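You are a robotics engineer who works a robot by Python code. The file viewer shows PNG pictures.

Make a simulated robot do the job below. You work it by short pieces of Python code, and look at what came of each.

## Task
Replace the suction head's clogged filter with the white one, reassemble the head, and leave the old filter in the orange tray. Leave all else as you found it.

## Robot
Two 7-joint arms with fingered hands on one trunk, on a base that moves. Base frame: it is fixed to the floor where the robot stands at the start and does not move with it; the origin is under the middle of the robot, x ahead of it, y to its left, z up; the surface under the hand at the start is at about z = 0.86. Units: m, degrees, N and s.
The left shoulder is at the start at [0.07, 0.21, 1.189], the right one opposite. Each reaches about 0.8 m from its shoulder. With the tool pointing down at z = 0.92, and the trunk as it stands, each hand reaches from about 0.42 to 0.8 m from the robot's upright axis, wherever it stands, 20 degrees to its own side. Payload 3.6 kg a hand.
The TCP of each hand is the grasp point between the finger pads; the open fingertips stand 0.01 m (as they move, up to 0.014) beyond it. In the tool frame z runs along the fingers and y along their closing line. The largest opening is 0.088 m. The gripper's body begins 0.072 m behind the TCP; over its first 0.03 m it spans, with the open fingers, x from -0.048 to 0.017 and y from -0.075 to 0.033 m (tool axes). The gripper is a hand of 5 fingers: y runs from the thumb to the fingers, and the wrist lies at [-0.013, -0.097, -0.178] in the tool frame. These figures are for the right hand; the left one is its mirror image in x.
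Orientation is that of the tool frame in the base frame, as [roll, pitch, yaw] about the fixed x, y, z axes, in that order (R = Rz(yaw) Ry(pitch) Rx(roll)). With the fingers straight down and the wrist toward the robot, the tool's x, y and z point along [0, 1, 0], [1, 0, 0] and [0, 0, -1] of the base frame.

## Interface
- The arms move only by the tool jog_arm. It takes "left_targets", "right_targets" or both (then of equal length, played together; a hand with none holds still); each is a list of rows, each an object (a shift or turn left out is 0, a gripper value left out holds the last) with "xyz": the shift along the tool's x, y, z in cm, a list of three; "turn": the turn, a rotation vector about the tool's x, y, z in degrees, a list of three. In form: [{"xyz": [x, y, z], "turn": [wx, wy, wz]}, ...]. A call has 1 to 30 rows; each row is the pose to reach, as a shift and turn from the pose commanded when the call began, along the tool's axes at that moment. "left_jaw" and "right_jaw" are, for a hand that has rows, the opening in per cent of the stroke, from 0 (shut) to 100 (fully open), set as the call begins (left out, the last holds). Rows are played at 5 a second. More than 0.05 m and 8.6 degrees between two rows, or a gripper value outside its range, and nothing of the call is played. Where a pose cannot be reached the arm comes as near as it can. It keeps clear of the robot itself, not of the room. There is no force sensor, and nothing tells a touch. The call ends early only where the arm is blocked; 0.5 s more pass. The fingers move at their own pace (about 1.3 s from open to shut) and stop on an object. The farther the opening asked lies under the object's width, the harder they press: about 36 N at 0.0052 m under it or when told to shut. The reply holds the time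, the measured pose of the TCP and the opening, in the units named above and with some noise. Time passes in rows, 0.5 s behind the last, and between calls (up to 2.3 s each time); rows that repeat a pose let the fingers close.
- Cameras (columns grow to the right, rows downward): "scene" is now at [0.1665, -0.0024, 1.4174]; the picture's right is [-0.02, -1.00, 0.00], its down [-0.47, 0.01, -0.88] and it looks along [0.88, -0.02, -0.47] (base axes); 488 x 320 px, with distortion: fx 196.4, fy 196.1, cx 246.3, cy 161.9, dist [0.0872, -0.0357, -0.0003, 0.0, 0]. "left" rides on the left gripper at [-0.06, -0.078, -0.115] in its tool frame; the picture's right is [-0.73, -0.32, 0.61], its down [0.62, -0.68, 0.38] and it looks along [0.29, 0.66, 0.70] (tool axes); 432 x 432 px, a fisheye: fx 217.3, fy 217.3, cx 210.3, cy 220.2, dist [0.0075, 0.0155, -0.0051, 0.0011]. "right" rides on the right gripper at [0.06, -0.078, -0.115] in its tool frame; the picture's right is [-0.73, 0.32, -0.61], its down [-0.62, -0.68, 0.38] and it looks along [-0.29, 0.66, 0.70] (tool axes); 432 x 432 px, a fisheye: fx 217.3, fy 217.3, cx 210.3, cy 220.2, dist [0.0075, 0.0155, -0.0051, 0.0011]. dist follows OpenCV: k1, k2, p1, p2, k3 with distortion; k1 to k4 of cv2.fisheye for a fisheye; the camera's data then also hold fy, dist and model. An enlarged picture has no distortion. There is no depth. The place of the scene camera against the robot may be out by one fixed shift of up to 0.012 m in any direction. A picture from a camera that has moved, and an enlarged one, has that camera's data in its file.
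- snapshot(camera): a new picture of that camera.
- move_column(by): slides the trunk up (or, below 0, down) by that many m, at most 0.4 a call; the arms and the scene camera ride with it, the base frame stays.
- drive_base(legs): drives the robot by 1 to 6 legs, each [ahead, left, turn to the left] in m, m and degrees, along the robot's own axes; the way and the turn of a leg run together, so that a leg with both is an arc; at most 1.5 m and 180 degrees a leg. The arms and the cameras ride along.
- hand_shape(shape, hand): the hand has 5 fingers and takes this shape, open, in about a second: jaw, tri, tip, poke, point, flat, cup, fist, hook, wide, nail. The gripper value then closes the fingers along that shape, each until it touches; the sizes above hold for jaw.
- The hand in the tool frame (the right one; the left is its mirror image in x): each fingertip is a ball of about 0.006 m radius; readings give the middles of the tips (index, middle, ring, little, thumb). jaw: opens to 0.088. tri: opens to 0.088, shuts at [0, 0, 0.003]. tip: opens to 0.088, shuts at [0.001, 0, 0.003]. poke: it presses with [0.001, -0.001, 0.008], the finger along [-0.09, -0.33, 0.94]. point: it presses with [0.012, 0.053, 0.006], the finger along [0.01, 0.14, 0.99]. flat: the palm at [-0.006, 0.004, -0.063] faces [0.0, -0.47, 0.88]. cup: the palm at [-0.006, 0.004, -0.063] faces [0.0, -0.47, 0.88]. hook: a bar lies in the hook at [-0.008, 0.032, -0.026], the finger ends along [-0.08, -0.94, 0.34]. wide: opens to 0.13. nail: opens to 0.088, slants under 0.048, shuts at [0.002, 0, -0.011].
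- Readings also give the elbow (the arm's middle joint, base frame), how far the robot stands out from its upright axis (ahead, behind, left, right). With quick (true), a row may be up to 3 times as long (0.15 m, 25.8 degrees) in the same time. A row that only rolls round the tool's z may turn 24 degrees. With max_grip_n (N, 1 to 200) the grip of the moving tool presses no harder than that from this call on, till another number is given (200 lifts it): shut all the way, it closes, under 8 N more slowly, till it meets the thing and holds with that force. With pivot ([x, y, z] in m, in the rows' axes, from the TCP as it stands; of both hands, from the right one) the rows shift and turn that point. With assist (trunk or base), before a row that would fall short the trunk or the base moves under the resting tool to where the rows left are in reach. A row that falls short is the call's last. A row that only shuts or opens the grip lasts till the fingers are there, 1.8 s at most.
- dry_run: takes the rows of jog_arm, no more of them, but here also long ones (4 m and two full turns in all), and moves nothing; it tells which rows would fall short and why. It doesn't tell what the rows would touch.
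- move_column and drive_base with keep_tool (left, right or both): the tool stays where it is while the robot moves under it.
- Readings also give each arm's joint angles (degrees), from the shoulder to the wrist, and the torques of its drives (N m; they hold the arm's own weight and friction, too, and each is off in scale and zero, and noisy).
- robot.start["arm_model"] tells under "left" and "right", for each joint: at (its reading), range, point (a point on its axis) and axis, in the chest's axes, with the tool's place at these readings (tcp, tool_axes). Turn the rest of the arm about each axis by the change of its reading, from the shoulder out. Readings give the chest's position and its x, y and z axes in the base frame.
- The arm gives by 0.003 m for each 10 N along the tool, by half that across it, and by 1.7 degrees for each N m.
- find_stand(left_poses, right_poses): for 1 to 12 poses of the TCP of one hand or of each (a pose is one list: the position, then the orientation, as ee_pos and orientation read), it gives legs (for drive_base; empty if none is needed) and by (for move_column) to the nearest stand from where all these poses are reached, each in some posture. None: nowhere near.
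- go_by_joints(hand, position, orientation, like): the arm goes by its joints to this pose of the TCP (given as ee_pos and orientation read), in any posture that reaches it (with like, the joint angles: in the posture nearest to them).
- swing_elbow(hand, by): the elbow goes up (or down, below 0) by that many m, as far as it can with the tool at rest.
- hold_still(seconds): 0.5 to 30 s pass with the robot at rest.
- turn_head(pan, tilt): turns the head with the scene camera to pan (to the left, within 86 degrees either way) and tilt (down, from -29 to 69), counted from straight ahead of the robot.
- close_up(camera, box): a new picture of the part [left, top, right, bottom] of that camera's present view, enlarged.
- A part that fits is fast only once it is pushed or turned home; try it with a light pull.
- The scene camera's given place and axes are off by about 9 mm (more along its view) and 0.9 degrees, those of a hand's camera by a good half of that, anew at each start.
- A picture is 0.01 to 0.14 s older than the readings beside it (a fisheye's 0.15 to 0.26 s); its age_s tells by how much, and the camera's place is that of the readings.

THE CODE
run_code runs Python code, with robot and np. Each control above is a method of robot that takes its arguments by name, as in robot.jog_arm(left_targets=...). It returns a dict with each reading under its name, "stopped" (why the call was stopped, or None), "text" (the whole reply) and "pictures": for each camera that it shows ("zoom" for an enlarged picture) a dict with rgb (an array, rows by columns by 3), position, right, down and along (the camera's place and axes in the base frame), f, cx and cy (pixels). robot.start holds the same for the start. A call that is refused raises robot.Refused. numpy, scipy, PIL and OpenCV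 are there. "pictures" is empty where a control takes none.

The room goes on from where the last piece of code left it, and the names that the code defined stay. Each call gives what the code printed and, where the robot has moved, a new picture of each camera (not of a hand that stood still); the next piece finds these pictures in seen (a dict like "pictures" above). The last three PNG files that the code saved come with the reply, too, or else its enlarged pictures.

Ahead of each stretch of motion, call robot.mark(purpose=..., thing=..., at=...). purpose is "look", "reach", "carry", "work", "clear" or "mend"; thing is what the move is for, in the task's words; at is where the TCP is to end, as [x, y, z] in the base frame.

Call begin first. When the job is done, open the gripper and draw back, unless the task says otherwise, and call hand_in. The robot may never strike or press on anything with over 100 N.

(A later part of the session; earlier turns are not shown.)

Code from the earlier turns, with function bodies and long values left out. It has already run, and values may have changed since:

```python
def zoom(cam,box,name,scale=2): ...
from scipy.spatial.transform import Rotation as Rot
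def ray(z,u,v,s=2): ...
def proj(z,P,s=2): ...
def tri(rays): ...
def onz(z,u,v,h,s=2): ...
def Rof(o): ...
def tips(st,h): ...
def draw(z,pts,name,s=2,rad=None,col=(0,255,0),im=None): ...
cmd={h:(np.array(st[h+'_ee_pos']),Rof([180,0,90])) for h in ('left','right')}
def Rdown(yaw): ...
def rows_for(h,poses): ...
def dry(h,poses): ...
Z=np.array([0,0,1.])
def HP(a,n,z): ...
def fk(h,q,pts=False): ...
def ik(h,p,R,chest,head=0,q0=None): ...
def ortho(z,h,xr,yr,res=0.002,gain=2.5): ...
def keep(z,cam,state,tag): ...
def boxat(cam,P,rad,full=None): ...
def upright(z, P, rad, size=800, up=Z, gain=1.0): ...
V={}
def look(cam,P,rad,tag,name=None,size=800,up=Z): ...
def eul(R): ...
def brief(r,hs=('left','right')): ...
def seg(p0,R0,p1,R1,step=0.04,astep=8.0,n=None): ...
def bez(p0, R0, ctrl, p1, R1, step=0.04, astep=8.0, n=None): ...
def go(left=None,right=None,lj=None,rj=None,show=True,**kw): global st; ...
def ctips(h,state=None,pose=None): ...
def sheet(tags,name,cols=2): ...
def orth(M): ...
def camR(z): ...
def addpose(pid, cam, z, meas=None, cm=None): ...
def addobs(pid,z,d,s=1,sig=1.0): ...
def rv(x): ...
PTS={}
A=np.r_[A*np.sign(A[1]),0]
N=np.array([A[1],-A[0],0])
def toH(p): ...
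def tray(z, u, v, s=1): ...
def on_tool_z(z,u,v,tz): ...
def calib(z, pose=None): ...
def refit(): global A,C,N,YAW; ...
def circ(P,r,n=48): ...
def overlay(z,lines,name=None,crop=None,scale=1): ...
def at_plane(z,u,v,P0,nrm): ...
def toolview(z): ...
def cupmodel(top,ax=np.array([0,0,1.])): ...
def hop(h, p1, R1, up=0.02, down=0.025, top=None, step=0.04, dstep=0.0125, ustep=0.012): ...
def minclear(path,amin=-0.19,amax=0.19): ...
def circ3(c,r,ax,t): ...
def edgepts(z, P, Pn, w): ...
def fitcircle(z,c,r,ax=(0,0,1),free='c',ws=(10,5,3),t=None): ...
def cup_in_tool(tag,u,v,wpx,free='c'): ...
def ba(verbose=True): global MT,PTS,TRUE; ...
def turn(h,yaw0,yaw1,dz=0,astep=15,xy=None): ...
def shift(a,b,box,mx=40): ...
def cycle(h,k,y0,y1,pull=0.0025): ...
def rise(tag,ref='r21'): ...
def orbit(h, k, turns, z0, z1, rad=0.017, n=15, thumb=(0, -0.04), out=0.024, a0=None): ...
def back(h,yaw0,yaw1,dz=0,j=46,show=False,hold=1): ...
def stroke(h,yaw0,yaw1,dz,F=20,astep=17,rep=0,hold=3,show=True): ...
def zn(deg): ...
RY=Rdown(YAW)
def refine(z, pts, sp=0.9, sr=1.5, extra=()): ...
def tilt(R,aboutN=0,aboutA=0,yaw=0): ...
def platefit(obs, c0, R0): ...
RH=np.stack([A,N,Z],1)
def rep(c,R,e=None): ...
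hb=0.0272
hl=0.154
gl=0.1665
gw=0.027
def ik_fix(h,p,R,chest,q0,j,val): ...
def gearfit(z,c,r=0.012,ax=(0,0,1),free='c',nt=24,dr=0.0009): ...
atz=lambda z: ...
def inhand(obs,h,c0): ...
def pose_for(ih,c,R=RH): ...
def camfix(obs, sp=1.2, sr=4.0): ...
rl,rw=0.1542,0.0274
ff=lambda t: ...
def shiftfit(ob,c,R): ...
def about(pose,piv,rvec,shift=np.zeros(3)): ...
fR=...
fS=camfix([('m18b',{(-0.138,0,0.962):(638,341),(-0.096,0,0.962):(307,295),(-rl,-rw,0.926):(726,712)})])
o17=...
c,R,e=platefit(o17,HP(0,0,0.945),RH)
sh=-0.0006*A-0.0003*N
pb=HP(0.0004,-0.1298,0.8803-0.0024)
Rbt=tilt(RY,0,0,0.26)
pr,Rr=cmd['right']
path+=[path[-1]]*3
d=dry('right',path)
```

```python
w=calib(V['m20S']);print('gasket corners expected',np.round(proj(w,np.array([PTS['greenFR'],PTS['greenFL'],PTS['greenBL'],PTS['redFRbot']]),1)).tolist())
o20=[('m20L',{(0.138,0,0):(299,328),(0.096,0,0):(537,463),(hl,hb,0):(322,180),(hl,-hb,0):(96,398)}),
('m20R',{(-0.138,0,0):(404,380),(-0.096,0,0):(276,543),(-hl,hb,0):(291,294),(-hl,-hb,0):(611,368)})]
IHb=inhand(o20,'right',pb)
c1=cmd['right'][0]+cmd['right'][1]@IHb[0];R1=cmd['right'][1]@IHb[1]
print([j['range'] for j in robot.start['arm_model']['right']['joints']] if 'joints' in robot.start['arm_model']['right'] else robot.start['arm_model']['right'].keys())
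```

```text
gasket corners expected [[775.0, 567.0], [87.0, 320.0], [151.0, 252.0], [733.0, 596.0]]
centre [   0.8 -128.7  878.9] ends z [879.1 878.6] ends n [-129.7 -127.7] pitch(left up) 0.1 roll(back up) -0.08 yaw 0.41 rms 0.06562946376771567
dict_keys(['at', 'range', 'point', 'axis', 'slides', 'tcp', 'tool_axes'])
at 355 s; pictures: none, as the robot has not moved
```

```python
print(robot.start['arm_model']['right']['range'])
pb2=c1-0.0024*Z;Rb2=tilt(RY,0,0,0.41)
pr,Rr=cmd['right']
path=seg(pr,Rr,pb2+0.003*Z,Rb2,n=2)+[(pb2,Rb2)]
d=dry('right',path+[(pb2-0.01*Z,Rb2)]);print(d[:200]);assert d.startswith('every')
r=go(right=path,max_grip_n=18,show=False)
r=go(right=[(pb2,Rb2)]*4,rj=48,max_grip_n=18)
robot.mark(purpose="carry",thing="black plate",at=HP(0,0,0.9363).tolist())
r=go(right=[(pb2+dz*Z,Rb2) for dz in (0.003,0.008,0.015,0.021,0.024,0.024,0.024)],max_grip_n=18)
look('right',HP(0.115,-0.13,0.904),0.055,'m21L','m21L.png');look('right',HP(-0.12,-0.13,0.904),0.055,'m21R','m21R.png')
```

```text
[[-66.0, 170.0], [-23.0, 147.0], [-147.0, 147.0], [2.0, 144.0], [-164.0, 164.0], [-81.0, 81.0], [-172.0, 172.0]]
every row is in reach
right fingertips at the last pose, as now bent (base frame): [[0.617, 0.12, 0.862], [0.612, 0.107, 0.862], [0.563, 0.111, 0.912], [0.559, 0.102, 0.918], [0.537, 0.144, 0.863]]
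t 357.9 stopped None
right pos [0.5763, 0.1282, 0.8769] err mm [-1.6  0.2  0.4] ori [179.9, 0.0, 68.7] rot err [-0.  -0.1 -0.3] w 0.0451
   q [94.8, -5.6, -119.0, 92.1, -119.0, 80.9, -51.9] tau [12.03, -0.4, 3.46, -0.61, 0.2, 0.17, -0.11]
   tips [[0.0084, 0.0298, 0.0043], [-0.0081, 0.0284, 0.0031], [-0.0211, -0.0054, -0.0541], [-0.0296, -0.0056, -0.0596], [0.0007, -0.029, 0.0016]]
t 359.9 stopped None
right pos [0.5761, 0.1291, 0.9011] err mm [-1.8  1.1  0.6] ori [180.0, 0.0, 68.7] rot err [-0.   0.  -0.3] w 0.0436
   q [98.7, -5.0, -117.6, 94.3, -115.6, 81.5, -52.5] tau [14.21, 0.29, 4.83, -1.59, -0.47, 0.49, 0.03]
   tips [[0.0081, 0.0286, 0.0035], [-0.0081, 0.0282, 0.0038], [-0.0214, -0.0043, -0.055], [-0.0305, -0.0041, -0.0587], [-0.0001, -0.0285, 0.0035]]
at 360 s; pictures: scene, right, m21L.png, m21R.png
```

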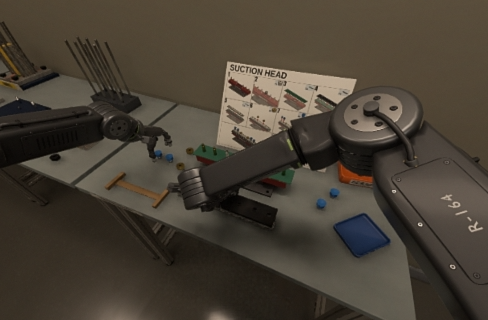

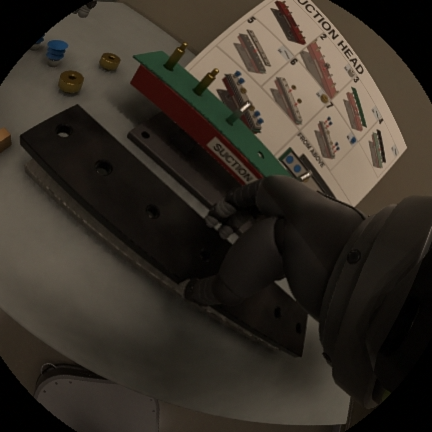

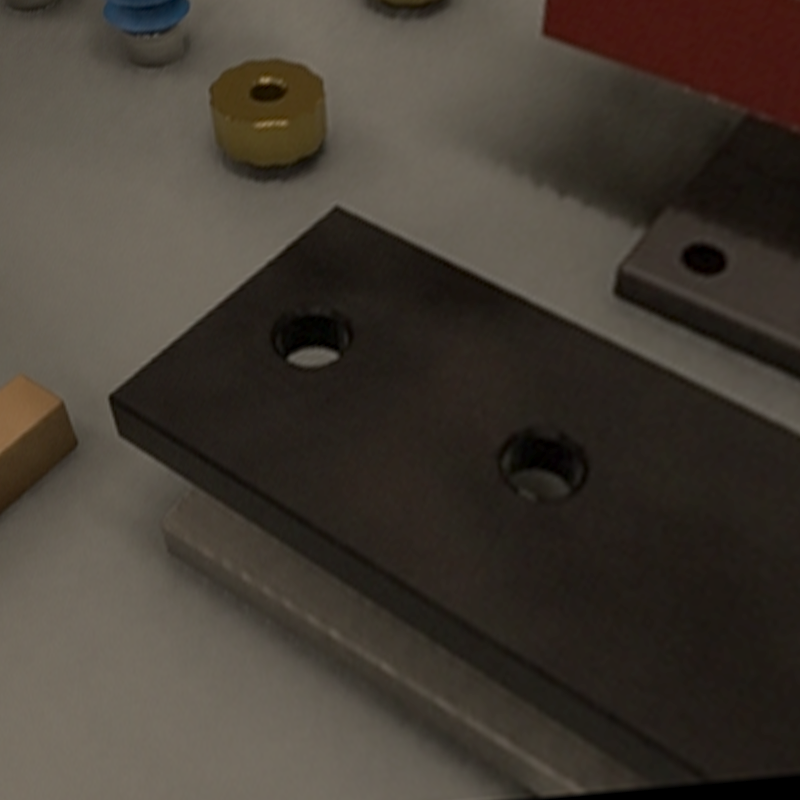

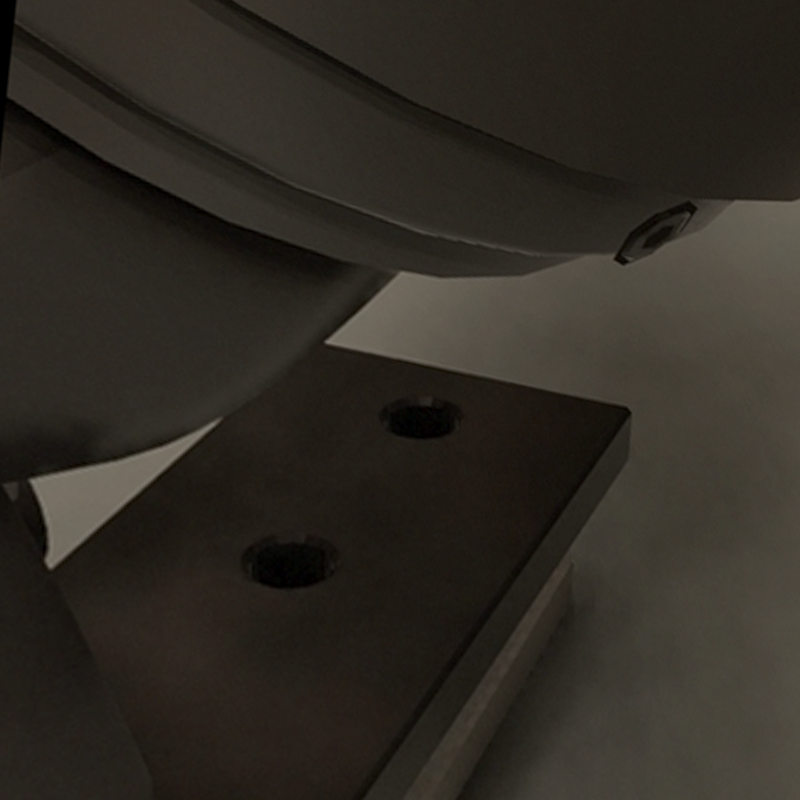

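```python
o21=[('m21L',{(0.138,0,0):(312,337),(0.096,0,0):(543,464),(hl,hb,0):(337,207),(hl,-hb,0):(112,396)}),
('m21R',{(-0.138,0,0):(421,417),(-0.096,0,0):(290,560),(-hl,-hb,0):(627,408)})]
IHb=inhand(o21,'right',pb+0.026*Z);print(IHb[0])
pt,Rt=pose_for(IHb,HP(0.0003,0.0012,0.981))
print(np.round(toH(pt),4),np.round(Rot.from_matrix(Rt@RY.T).as_rotvec(degrees=True)@RH,2))
pr,Rr=cmd['right']
path=bez(pr,Rr,[pr+0.07*Z,HP(0,-0.09,1.005),pt+0.018*Z-0.015*N],pt,Rt,step=0.025)
path+=[path[-1]]*3
print([np.round(toH(p),3).tolist() for p,R in path]);d=dry('right',path);print(d[:200])
```

```text
centre [   0.8 -128.   900.7] ends z [901.9 899.5] ends n [-126.5 -129.5] pitch(left up) 0.49 roll(back up) -0.15 yaw -0.62 rms 0.0653796309397452
[ 0.      0.0007 -0.0003]
[0.0003 0.0005 0.9807] [-0.15 -0.49  1.03]
[[0.001, -0.128, 0.913], [0.001, -0.126, 0.929], [0.001, -0.12, 0.948], [0.001, -0.107, 0.967], [0.0, -0.089, 0.981], [0.0, -0.067, 0.99], [0.0, -0.045, 0.993], [0.0, -0.025, 0.992], [0.0, -0.009, 0.987], [0.0, 0.0, 0.981], [0.0, 0.0, 0.981], [0.0, 0.0, 0.981], [0.0, 0.0, 0.981]]
every row is in reach
right fingertips at the last pose, as now bent (base frame): [[0.727, 0.078, 0.977], [0.72, 0.063, 0.977], [0.685, 0.062, 1.036], [0.682, 0.054, 1.04], [0.67, 0.091, 0.978]]
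at 360 s; pictures: scene
```

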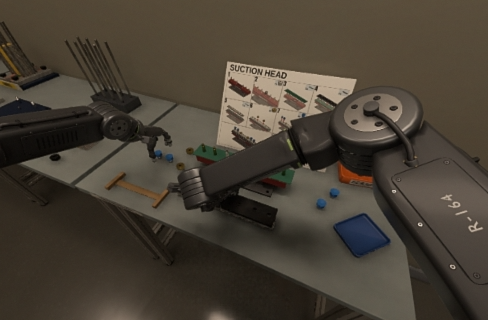

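```python
r=go(right=[cmd['right']]*4,rj=38,max_grip_n=19)
look('right',HP(0.115,-0.13,0.904),0.055,'m22L','m22L.png');look('right',HP(-0.12,-0.13,0.904),0.055,'m22R','m22R.png')
```

```text
t 360.8 stopped None
right pos [0.5761, 0.1291, 0.901] err mm [-1.8  1.1  0.5] ori [180.0, 0.0, 68.7] rot err [-0.   0.  -0.3] w 0.0394
   q [98.7, -5.0, -117.6, 94.3, -115.6, 81.5, -52.5] tau [14.76, 0.82, 5.4, -1.64, -0.44, 0.48, -0.02]
   tips [[0.008, 0.0296, 0.003], [-0.0081, 0.0282, 0.0038], [-0.0211, -0.0048, -0.0557], [-0.0309, -0.0049, -0.0585], [0.0002, -0.0281, 0.0029]]
at 361 s; pictures: scene, right, m22L.png, m22R.png
```

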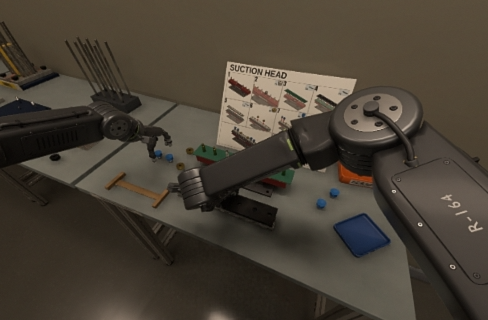

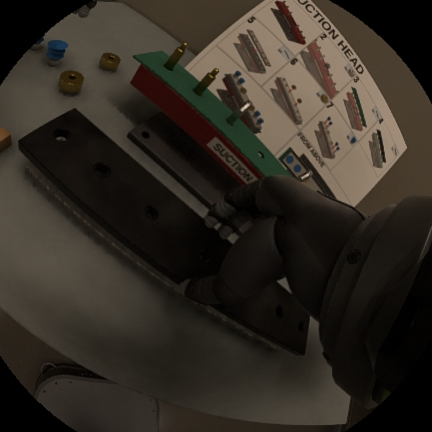

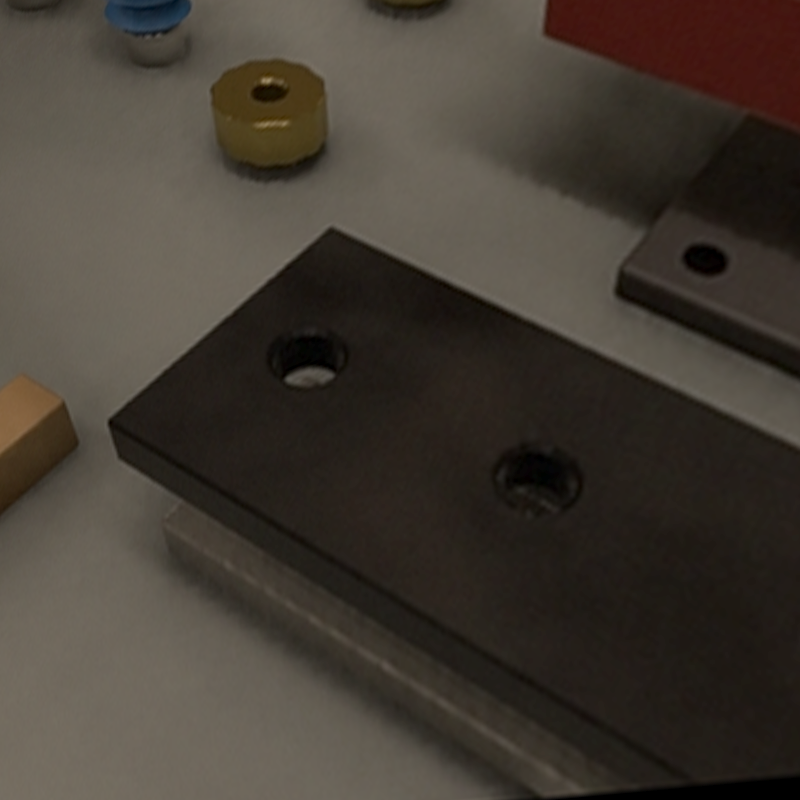

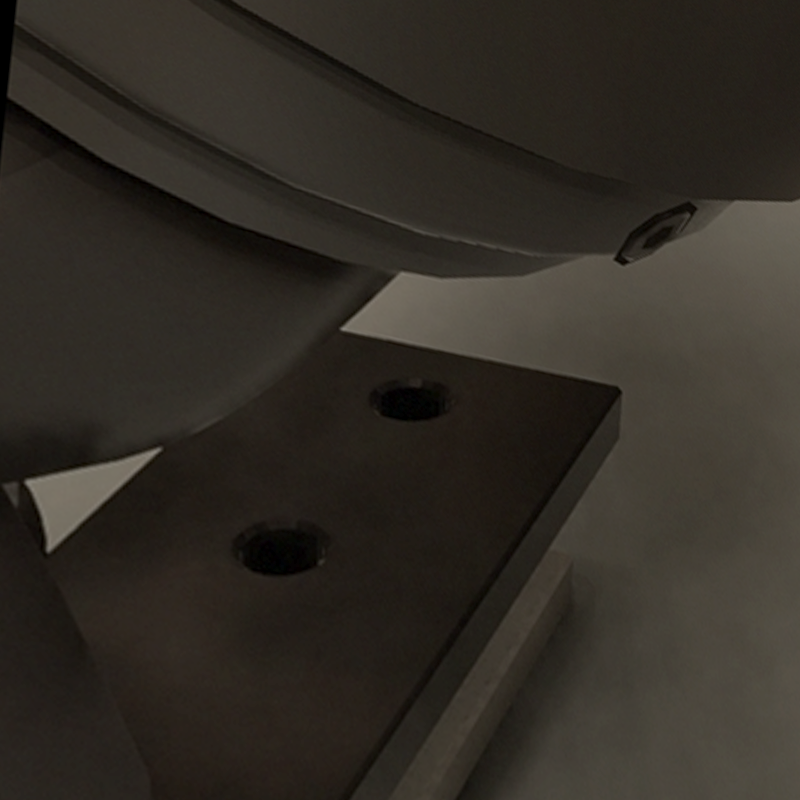

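```python
o22=[('m22L',{(0.138,0,0):(307,357),(0.096,0,0):(537,479),(hl,hb,0):(332,228),(hl,-hb,0):(110,421)}),
('m22R',{(-0.138,0,0):(412,400),(-0.096,0,0):(281,547),(-hl,-hb,0):(618,388)})]
IHb=inhand(o22,'right',pb+0.026*Z);print(IHb[0])
st=robot.hold_still(seconds=0.8);print(st['time'],st['right_width'],st['right_fingertips'])
look('right',HP(0.115,-0.13,0.904),0.055,'m23L','m23L.png');look('right',HP(-0.12,-0.13,0.904),0.055,'m23R','m23R.png')
```

```text
centre [   1.1 -127.9  900.4] ends z [898.5 902.4] ends n [-127.9 -128. ] pitch(left up) -0.81 roll(back up) 0.07 yaw -0.01 rms 0.06576381596629524
[0.0002 0.0008 0.0001]
361.6 0.0394 [[0.008, 0.0296, 0.003], [-0.0081, 0.0282, 0.0038], [-0.0211, -0.0048, -0.0557], [-0.0309, -0.0049, -0.0585], [0.0002, -0.0281, 0.0029]]
at 362 s; pictures: scene, m23L.png, m23R.png
```

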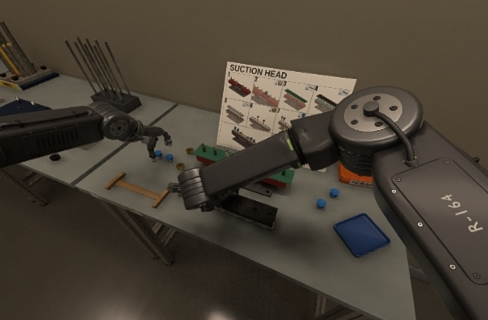

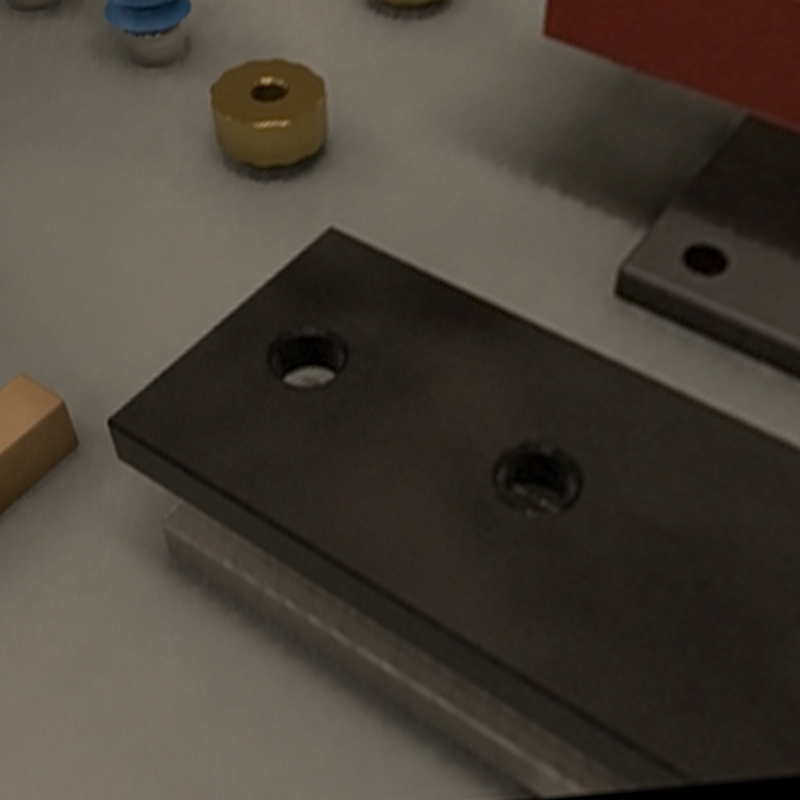

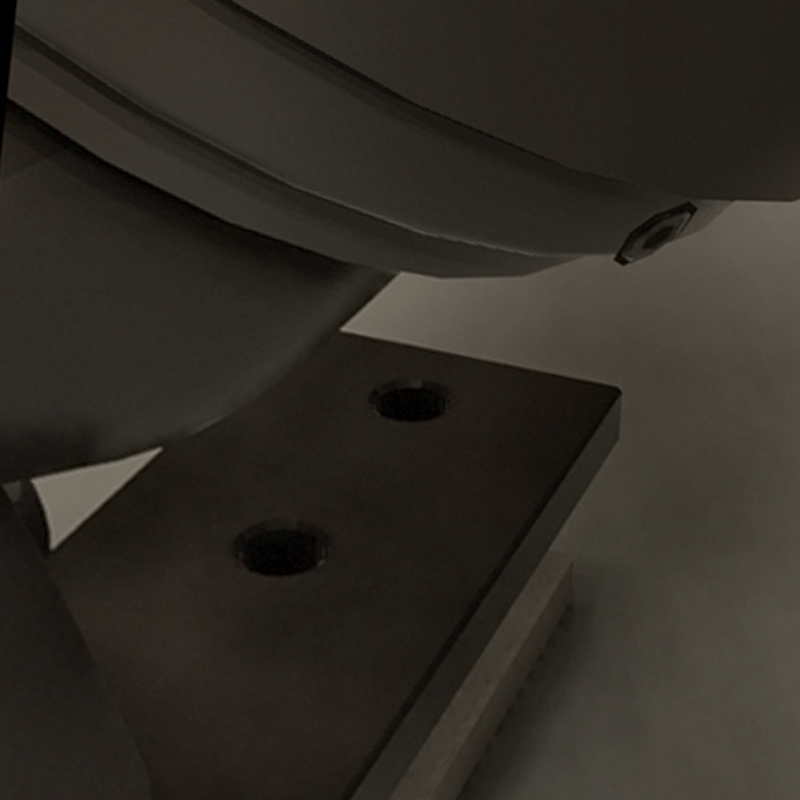

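```python
pt,Rt=pose_for(IHb,HP(0.0003,0.0012,0.980))
pr,Rr=cmd['right']
path=bez(pr,Rr,[pr+0.07*Z,HP(0,-0.09,1.005),pt+0.018*Z-0.015*N],pt,Rt,step=0.022)
path+=[path[-1]]*3
d=dry('right',path);assert d.startswith('every'),d
r=go(right=path,max_grip_n=19)
look('right',HP(0.12,0,0.965),0.05,'m24L','m24L.png');look('right',HP(-0.12,0,0.965),0.05,'m24R','m24R.png');look('left',HP(0.125,0,0.96),0.045,'m24l','m24l.png')
```

```text
t 364.7 stopped None
right pos [0.6964, 0.0805, 0.9789] err mm [-1.4  0.4 -1.2] ori [-180.0, -0.6, 68.8] rot err [-0.2  0.  -0.2] w 0.0393
   q [108.7, 0.2, -121.6, 78.3, -103.2, 68.6, -75.5] tau [17.52, 1.66, 4.33, -3.2, -0.59, 0.15, -0.05]
   tips [[0.008, 0.0296, 0.003], [-0.0067, 0.0278, 0.0039], [-0.0211, -0.0048, -0.0557], [-0.0309, -0.0049, -0.0585], [0.0013, -0.0281, 0.0027]]
at 365 s; pictures: scene, right, m24L.png, m24R.png, m24l.png
```

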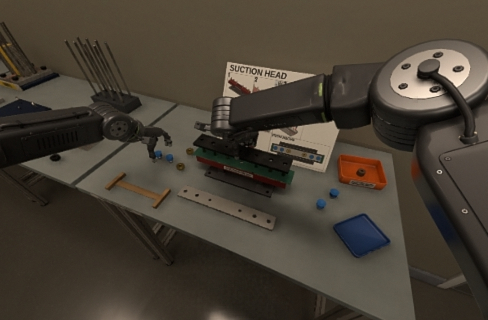

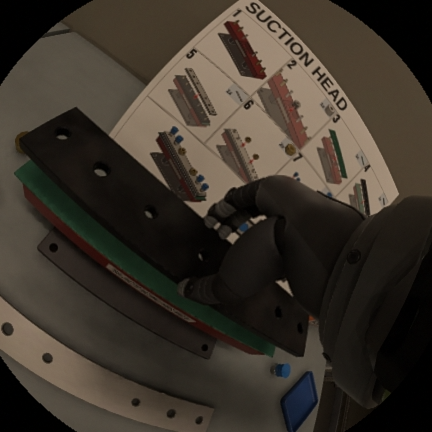

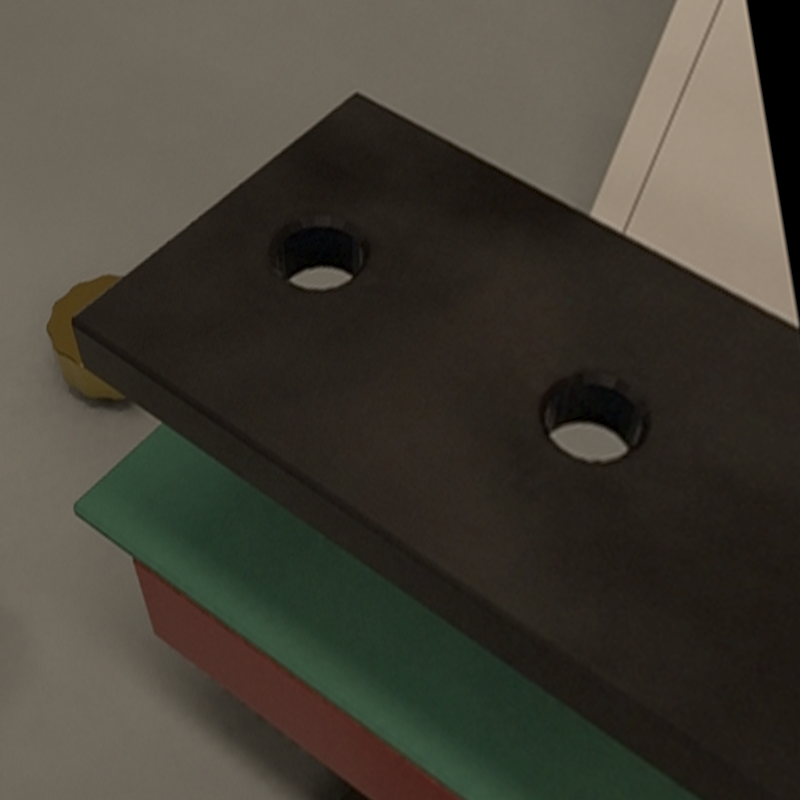

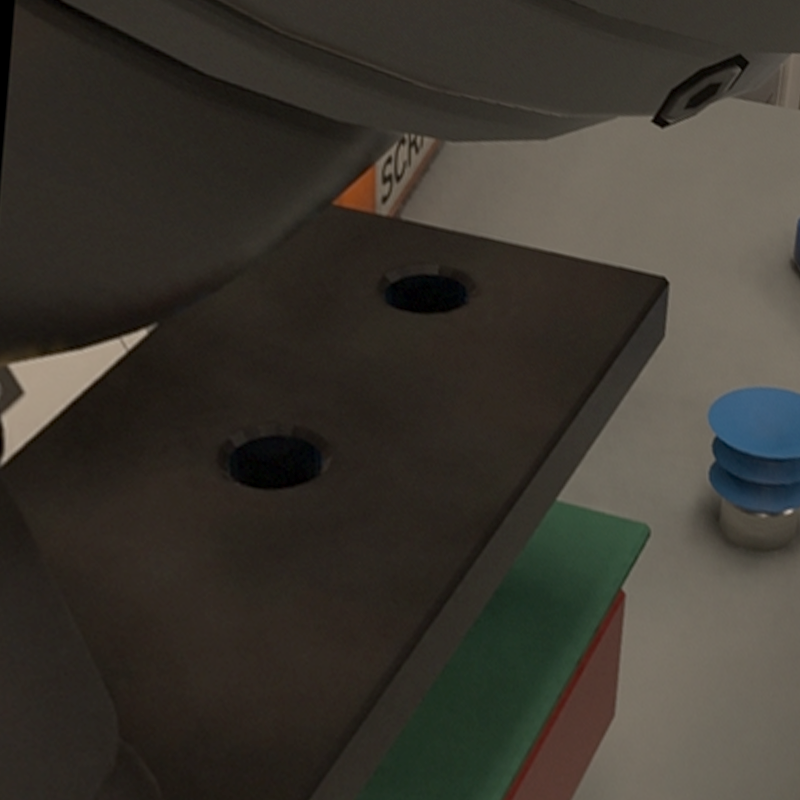

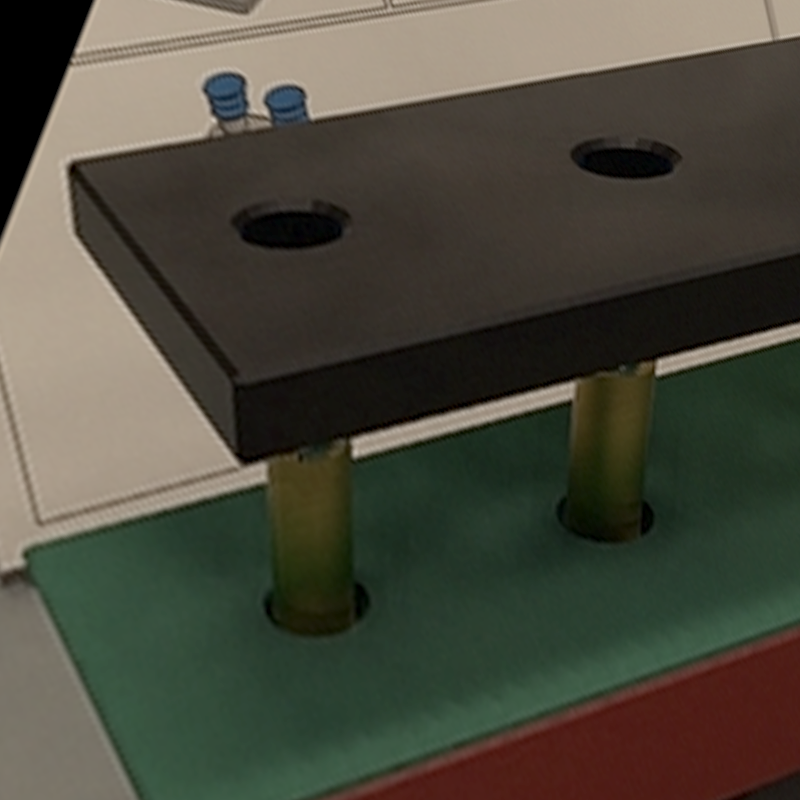

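```python
fR=camfix([('m24L',{'greenFL':(76,508),'redFLbot':(155,632)}),('m24R',{(-rl,-rw,0.926):(624,594),'redFRbot':(616,712),'greenFR':(647,527)})])
fL=camfix([('m24l',{(0.138,0,0.926):(313.5,628),(0.096,0,0.926):(603,538),(rl,rw,0.926):(117.5,543)})])
o24=[('m24L',{(0.138,0,0):(319,253),(0.096,0,0):(594,417),(hl,hb,0):(357,94),(hl,-hb,0):(75,320)}),
('m24R',{(-0.138,0,0):(427,288),(-0.096,0,0):(275,456),(-hl,-hb,0):(663,279)})]
ol=[('m24l',{(0.138,0,0):(291,223),(0.096,0,0):(626,158),(hl,-hb,0):(241,379),(hl,hb,0):(74,163)})]
c,R,e=platefit([(fR(t),d) for t,d in o24],HP(0,0,0.98),RH);rep(c,R,e)
c2,R2,e=platefit([(fR(t),d) for t,d in o24]+[(fL(t),d) for t,d in ol],HP(0,0,0.98),RH);rep(c2,R2,e)
IHb=inhand(o24,'right',HP(0,0,0.98));print(IHb[0])
c3,R3,e=platefit([(fL(t),d) for t,d in ol],HP(0,0,0.98),RH);print(np.round(1000*toH(c3+R3@[0.117,0,0]),1),np.round(1000*toH(c2+R2@[0.117,0,0]),1))
```

```text
camfix [ 0.4 -0.4 -0.4  0.7 -2.4  0.8] res mm [-0.2 -0.3  0.2  0.4 -0.1 -0.7 -0.4  0.2  0.8  0.2]
camfix [ 0.9 -0.4 -0.4 -0.2 -0.6  0.9] res mm [ 0.   0.  -0.2 -0.   0.1 -0. ]
centre [  0.4  -0.8 980.5] ends z [980.7 980.4] ends n [ 0.6 -2.2] pitch(left up) 0.05 roll(back up) 0.25 yaw -0.59 rms 0.07018981862898238
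centre [  0.7  -0.7 980.4] ends z [980.1 980.6] ends n [ 0.9 -2.3] pitch(left up) -0.09 roll(back up) 0.13 yaw -0.67 rms 0.1777276854133194
centre [  0.7   1.1 980. ] ends z [980.4 979.6] ends n [ 2.4 -0.3] pitch(left up) 0.17 roll(back up) 0.14 yaw -0.55 rms 0.07018981904616134
[0.0006 0.0006 0.0001]
[117.1   2.1 979.5] [117.7   0.7 980.2]
at 365 s; pictures: none, as the robot has not moved
```

```python
pr,Rr=cmd['right']
cm=HP(0.0004,-0.00075,0.9804);Rm=tilt(RH,0,0,0)
Rm=rv(np.radians(-0.57)*Z)@tilt(RH,0.0,0)
rep(cm,Rm)
IHw=(Rr.T@(cm-pr),Rr.T@Rm)
path=[pose_for(IHw,HP(0,0,z)) for z in (0.977,0.9735,0.970,0.967,0.964,0.961,0.958,0.9565,0.9565)]
r=go(right=path,max_grip_n=19)
look('right',HP(0.12,0,0.955),0.05,'m25L','m25L.png');look('right',HP(-0.12,0,0.955),0.05,'m25R','m25R.png');look('scene',HP(0,0,0.95),0.18,'m25S','m25S.png')
```

```text
centre [  0.4  -0.7 980.4] ends z [980.4 980.4] ends n [ 0.6 -2.1] pitch(left up) 0.0 roll(back up) 0.0 yaw -0.57 rms None
t 366.6 stopped None
right pos [0.6972, 0.0808, 0.9554] err mm [-1.2  1.3 -0.8] ori [-179.9, -0.6, 69.4] rot err [-0.2  0.1 -0.2] w 0.0392
   q [106.3, -0.3, -122.9, 77.5, -105.2, 67.0, -74.6] tau [17.37, 0.85, 4.34, -2.94, -0.56, 0.17, 0.03]
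   tips [[0.0077, 0.0282, 0.0029], [-0.0067, 0.0278, 0.0039], [-0.0211, -0.0048, -0.0557], [-0.0309, -0.0049, -0.0585], [0.0013, -0.0281, 0.0027]]
at 367 s; pictures: scene, right, m25L.png, m25R.png, m25S.png
```

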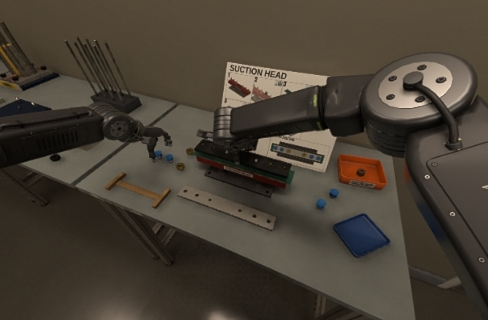

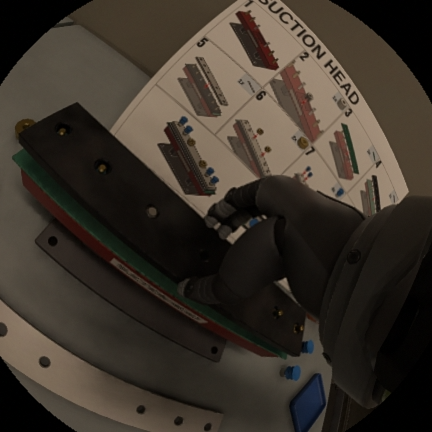

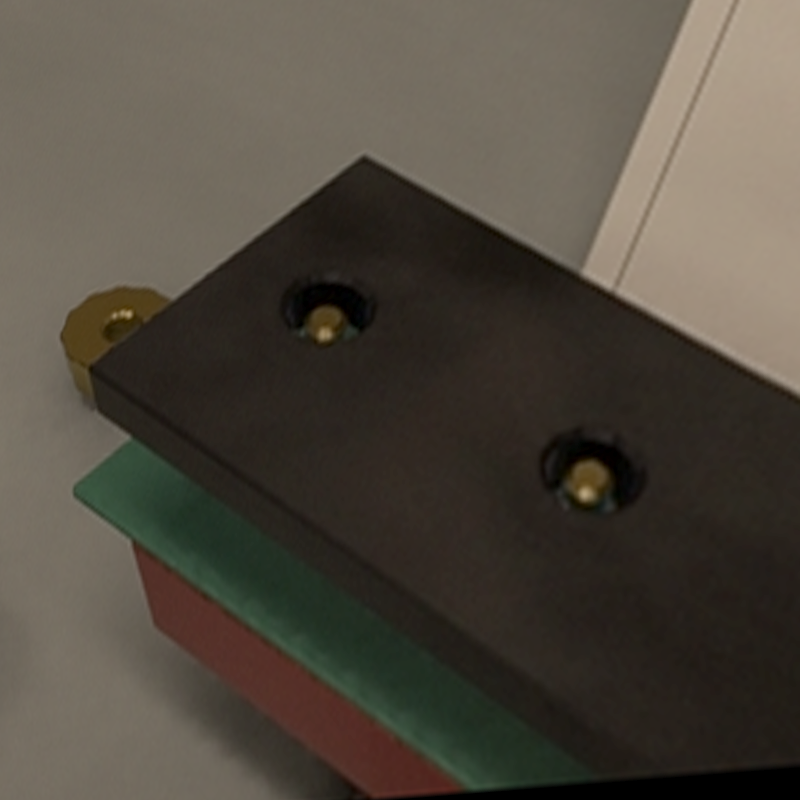

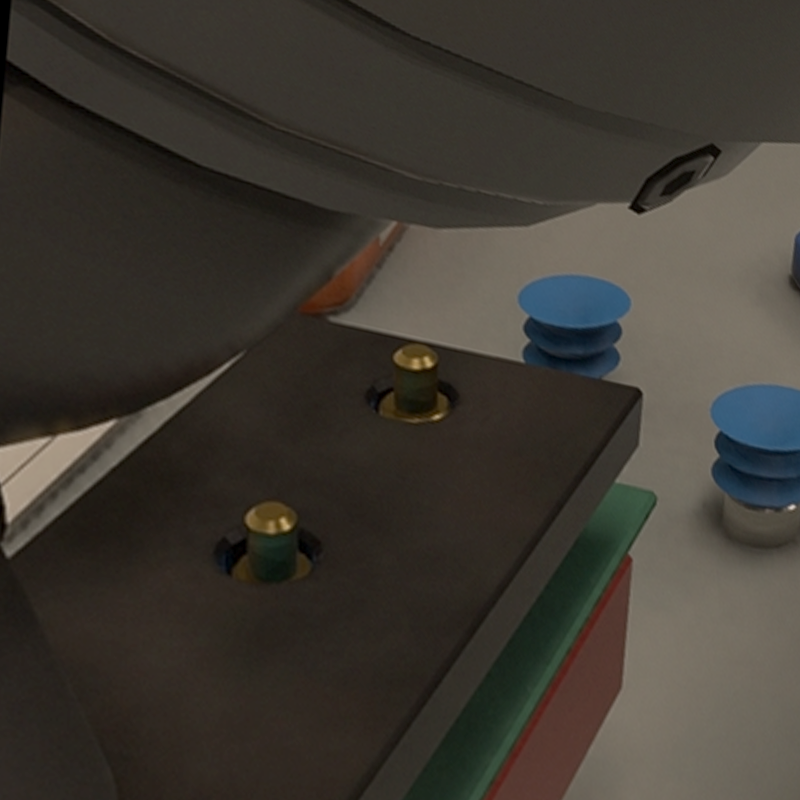

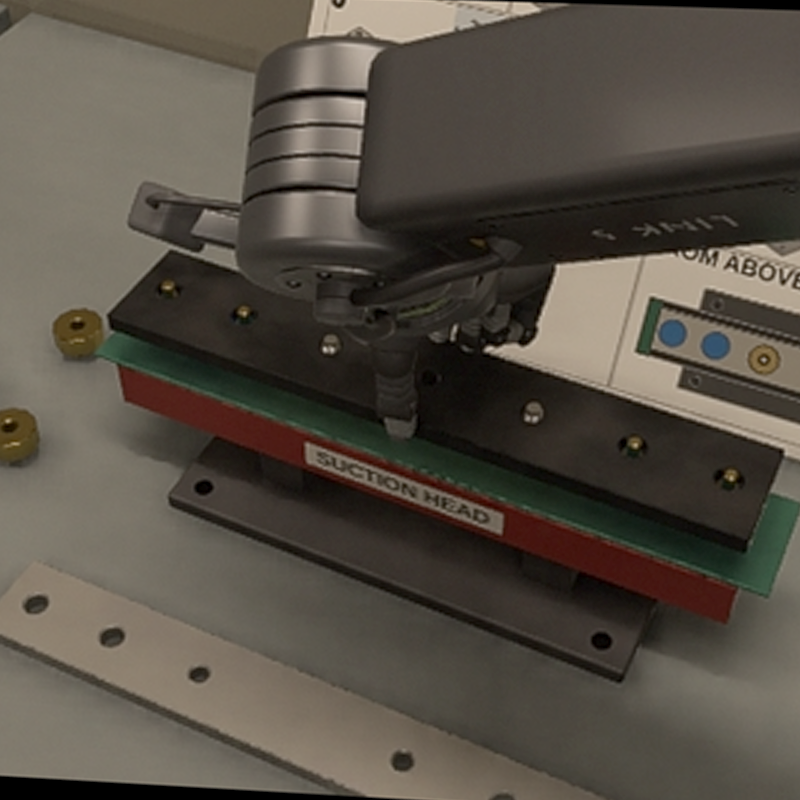

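```python
look('left',HP(0.125,0,0.96),0.045,'m25l','m25l.png')
fR=camfix([('m25L',{'redFLbot':(157,626),(0.138,0,0.962):(326,319),(0.096,0,0.962):(589,474)}),('m25R',{(-rl,-rw,0.926):(631,560),'redFRbot':(622,684),(-0.138,0,0.962):(415,353),(-0.096,0,0.962):(271,513)})])
o25=[('m25L',{(0.138,0,0):(328,311),(0.096,0,0):(593,471),(hl,hb,0):(365,156),(hl,-hb,0):(92,368)}),
('m25R',{(-0.138,0,0):(412,397),(-0.096,0,0):(268,550),(-hl,-hb,0):(638,391)})]
c,R,e=platefit([(fR(t),d) for t,d in o25],HP(0,0,0.958),RH);rep(c,R,e)
IHb=inhand(o25,'right',HP(0,0,0.958));print(IHb[0])
```

```text
camfix [ 0.5 -0.3  1.5  2.4 -2.7  2.7] res mm [-0.3 -0.1  0.2 -0.   0.   0.2 -0.  -0.8 -0.2  0.3  0.2 -0.1 -0.1  0.1]
centre [ -0.3   0.3 959.6] ends z [964.4 954.7] ends n [-0.2  0.7] pitch(left up) 2.02 roll(back up) 0.45 yaw 0.2 rms 0.15250662322294292
centre [ -0.1   1.7 956.3] ends z [961.6 951.1] ends n [1.1 2.2] pitch(left up) 2.18 roll(back up) 0.45 yaw 0.23 rms 0.15250659285746423
[ 0.0003  0.0005 -0.0001]
at 367 s; pictures: m25l.png
```

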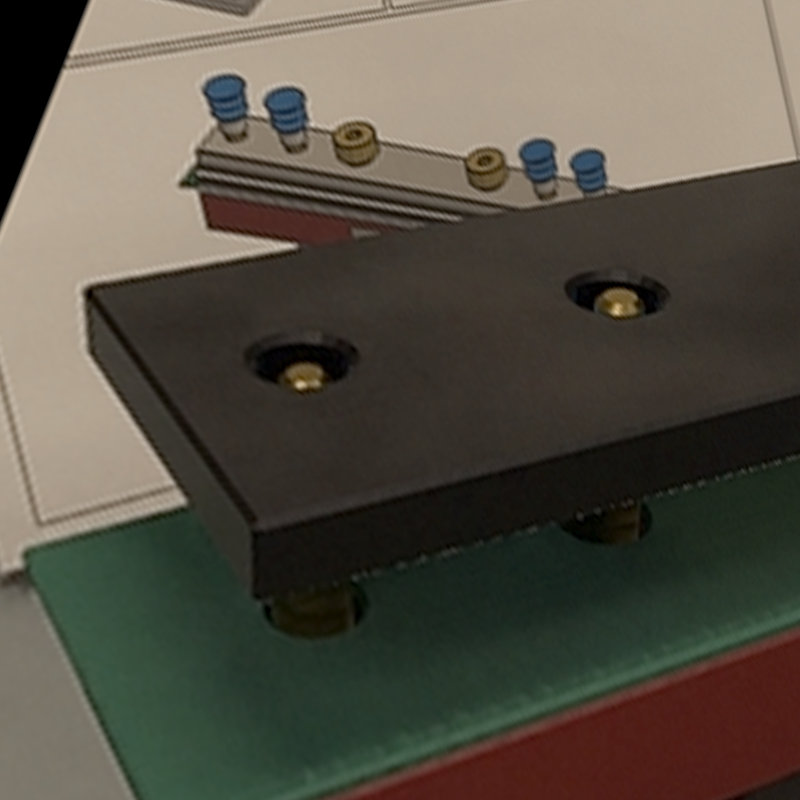

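```python
st=robot.hold_still(seconds=0.5);brief(st,['right'])
look('right',HP(0.12,0,0.955),0.05,'m26L','m26L.png');look('right',HP(-0.12,0,0.955),0.05,'m26R','m26R.png');look('left',HP(0.125,0,0.96),0.045,'m26l','m26l.png')
```

```text
t 367.1 stopped None
right pos [0.6972, 0.0808, 0.9555] err mm [-1.2  1.3 -0.7] ori [-179.9, -0.6, 69.4] rot err [-0.2  0.1 -0.2] w 0.0392
   q [106.3, -0.3, -122.9, 77.5, -105.2, 67.0, -74.6] tau [17.3, 1.52, 4.42, -3.38, -0.55, 0.1, 0.03]
   tips [[0.0077, 0.0282, 0.0029], [-0.0067, 0.0278, 0.0039], [-0.0211, -0.0048, -0.0557], [-0.0309, -0.0049, -0.0585], [0.0013, -0.0281, 0.0027]]
at 367 s; pictures: scene, m26L.png, m26R.png, m26l.png
```

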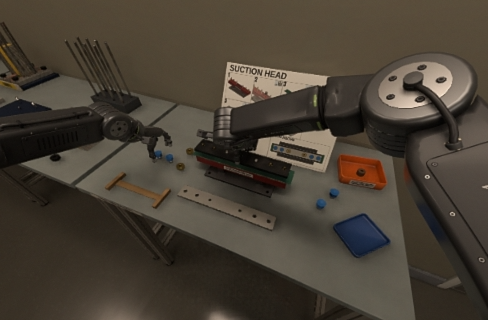

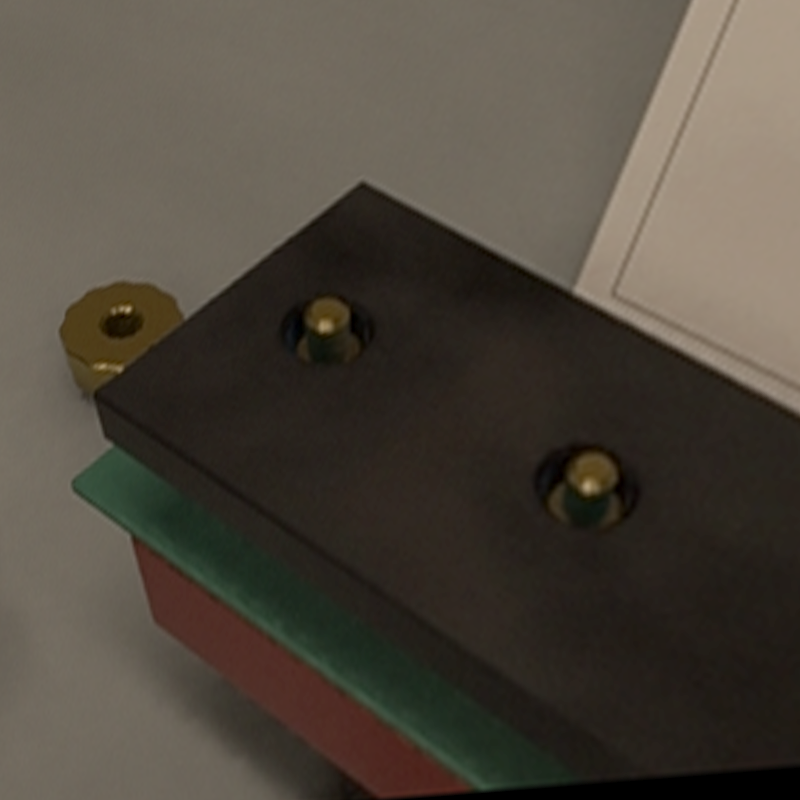

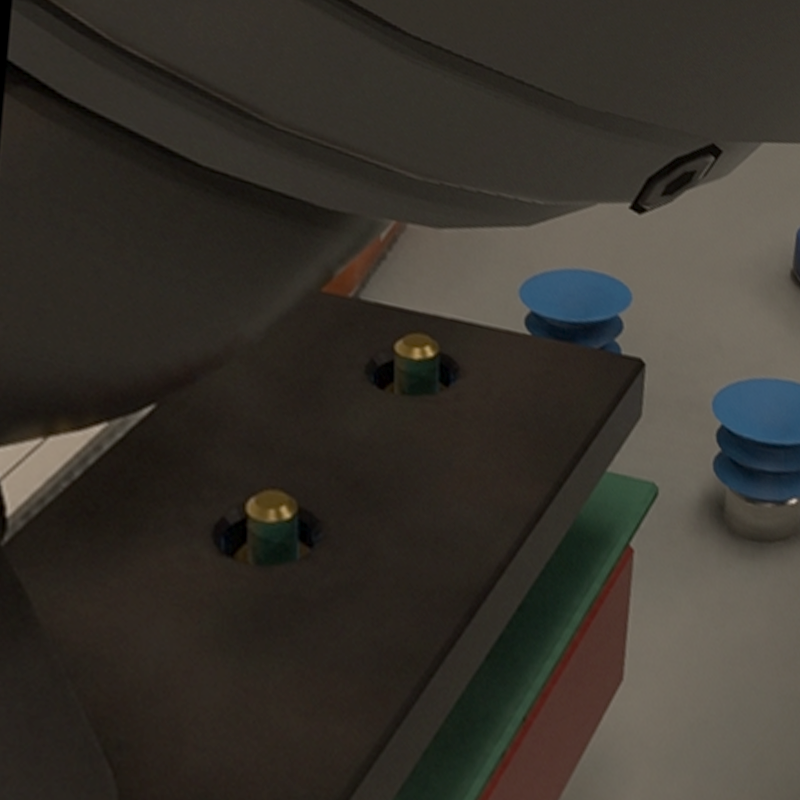

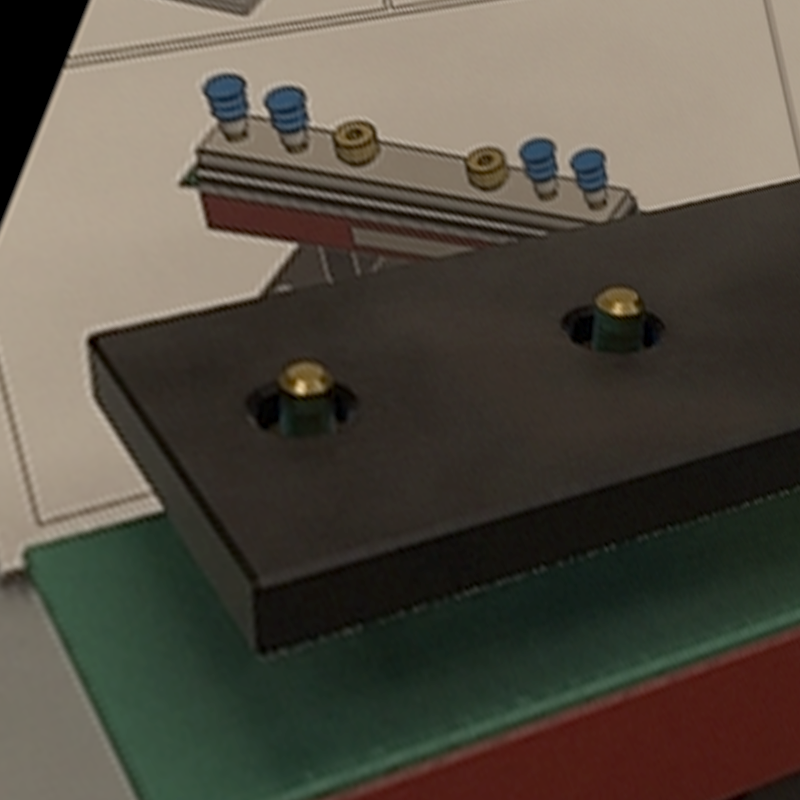

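```python
path=[pose_for(IHw,HP(0,0,z)) for z in (0.953,0.949,0.945,0.9415,0.939,0.9372,0.9365,0.9365,0.9365)]
r=go(right=path,max_grip_n=19)
look('right',HP(0.12,0,0.94),0.05,'m27L','m27L.png');look('right',HP(-0.12,0,0.94),0.05,'m27R','m27R.png');look('scene',HP(0,-0.07,0.90),0.19,'m27S','m27S.png')
```

```text
t 369.2 stopped None
right pos [0.6974, 0.0799, 0.9389] err mm [-1.   0.4  2.7] ori [179.8, -0.6, 69.6] rot err [-0.3 -0.2  0. ] w 0.0396
   q [104.3, -0.9, -124.1, 76.9, -107.1, 65.9, -73.1] tau [13.34, 0.9, 3.15, -2.25, 0.14, 0.24, -0.07]
   tips [[0.0082, 0.0275, 0.0039], [-0.0073, 0.0275, 0.0024], [-0.0211, -0.0048, -0.0557], [-0.0309, -0.0049, -0.0585], [0.0013, -0.0281, 0.0027]]
at 369 s; pictures: scene, right, m27L.png, m27R.png, m27S.png
```

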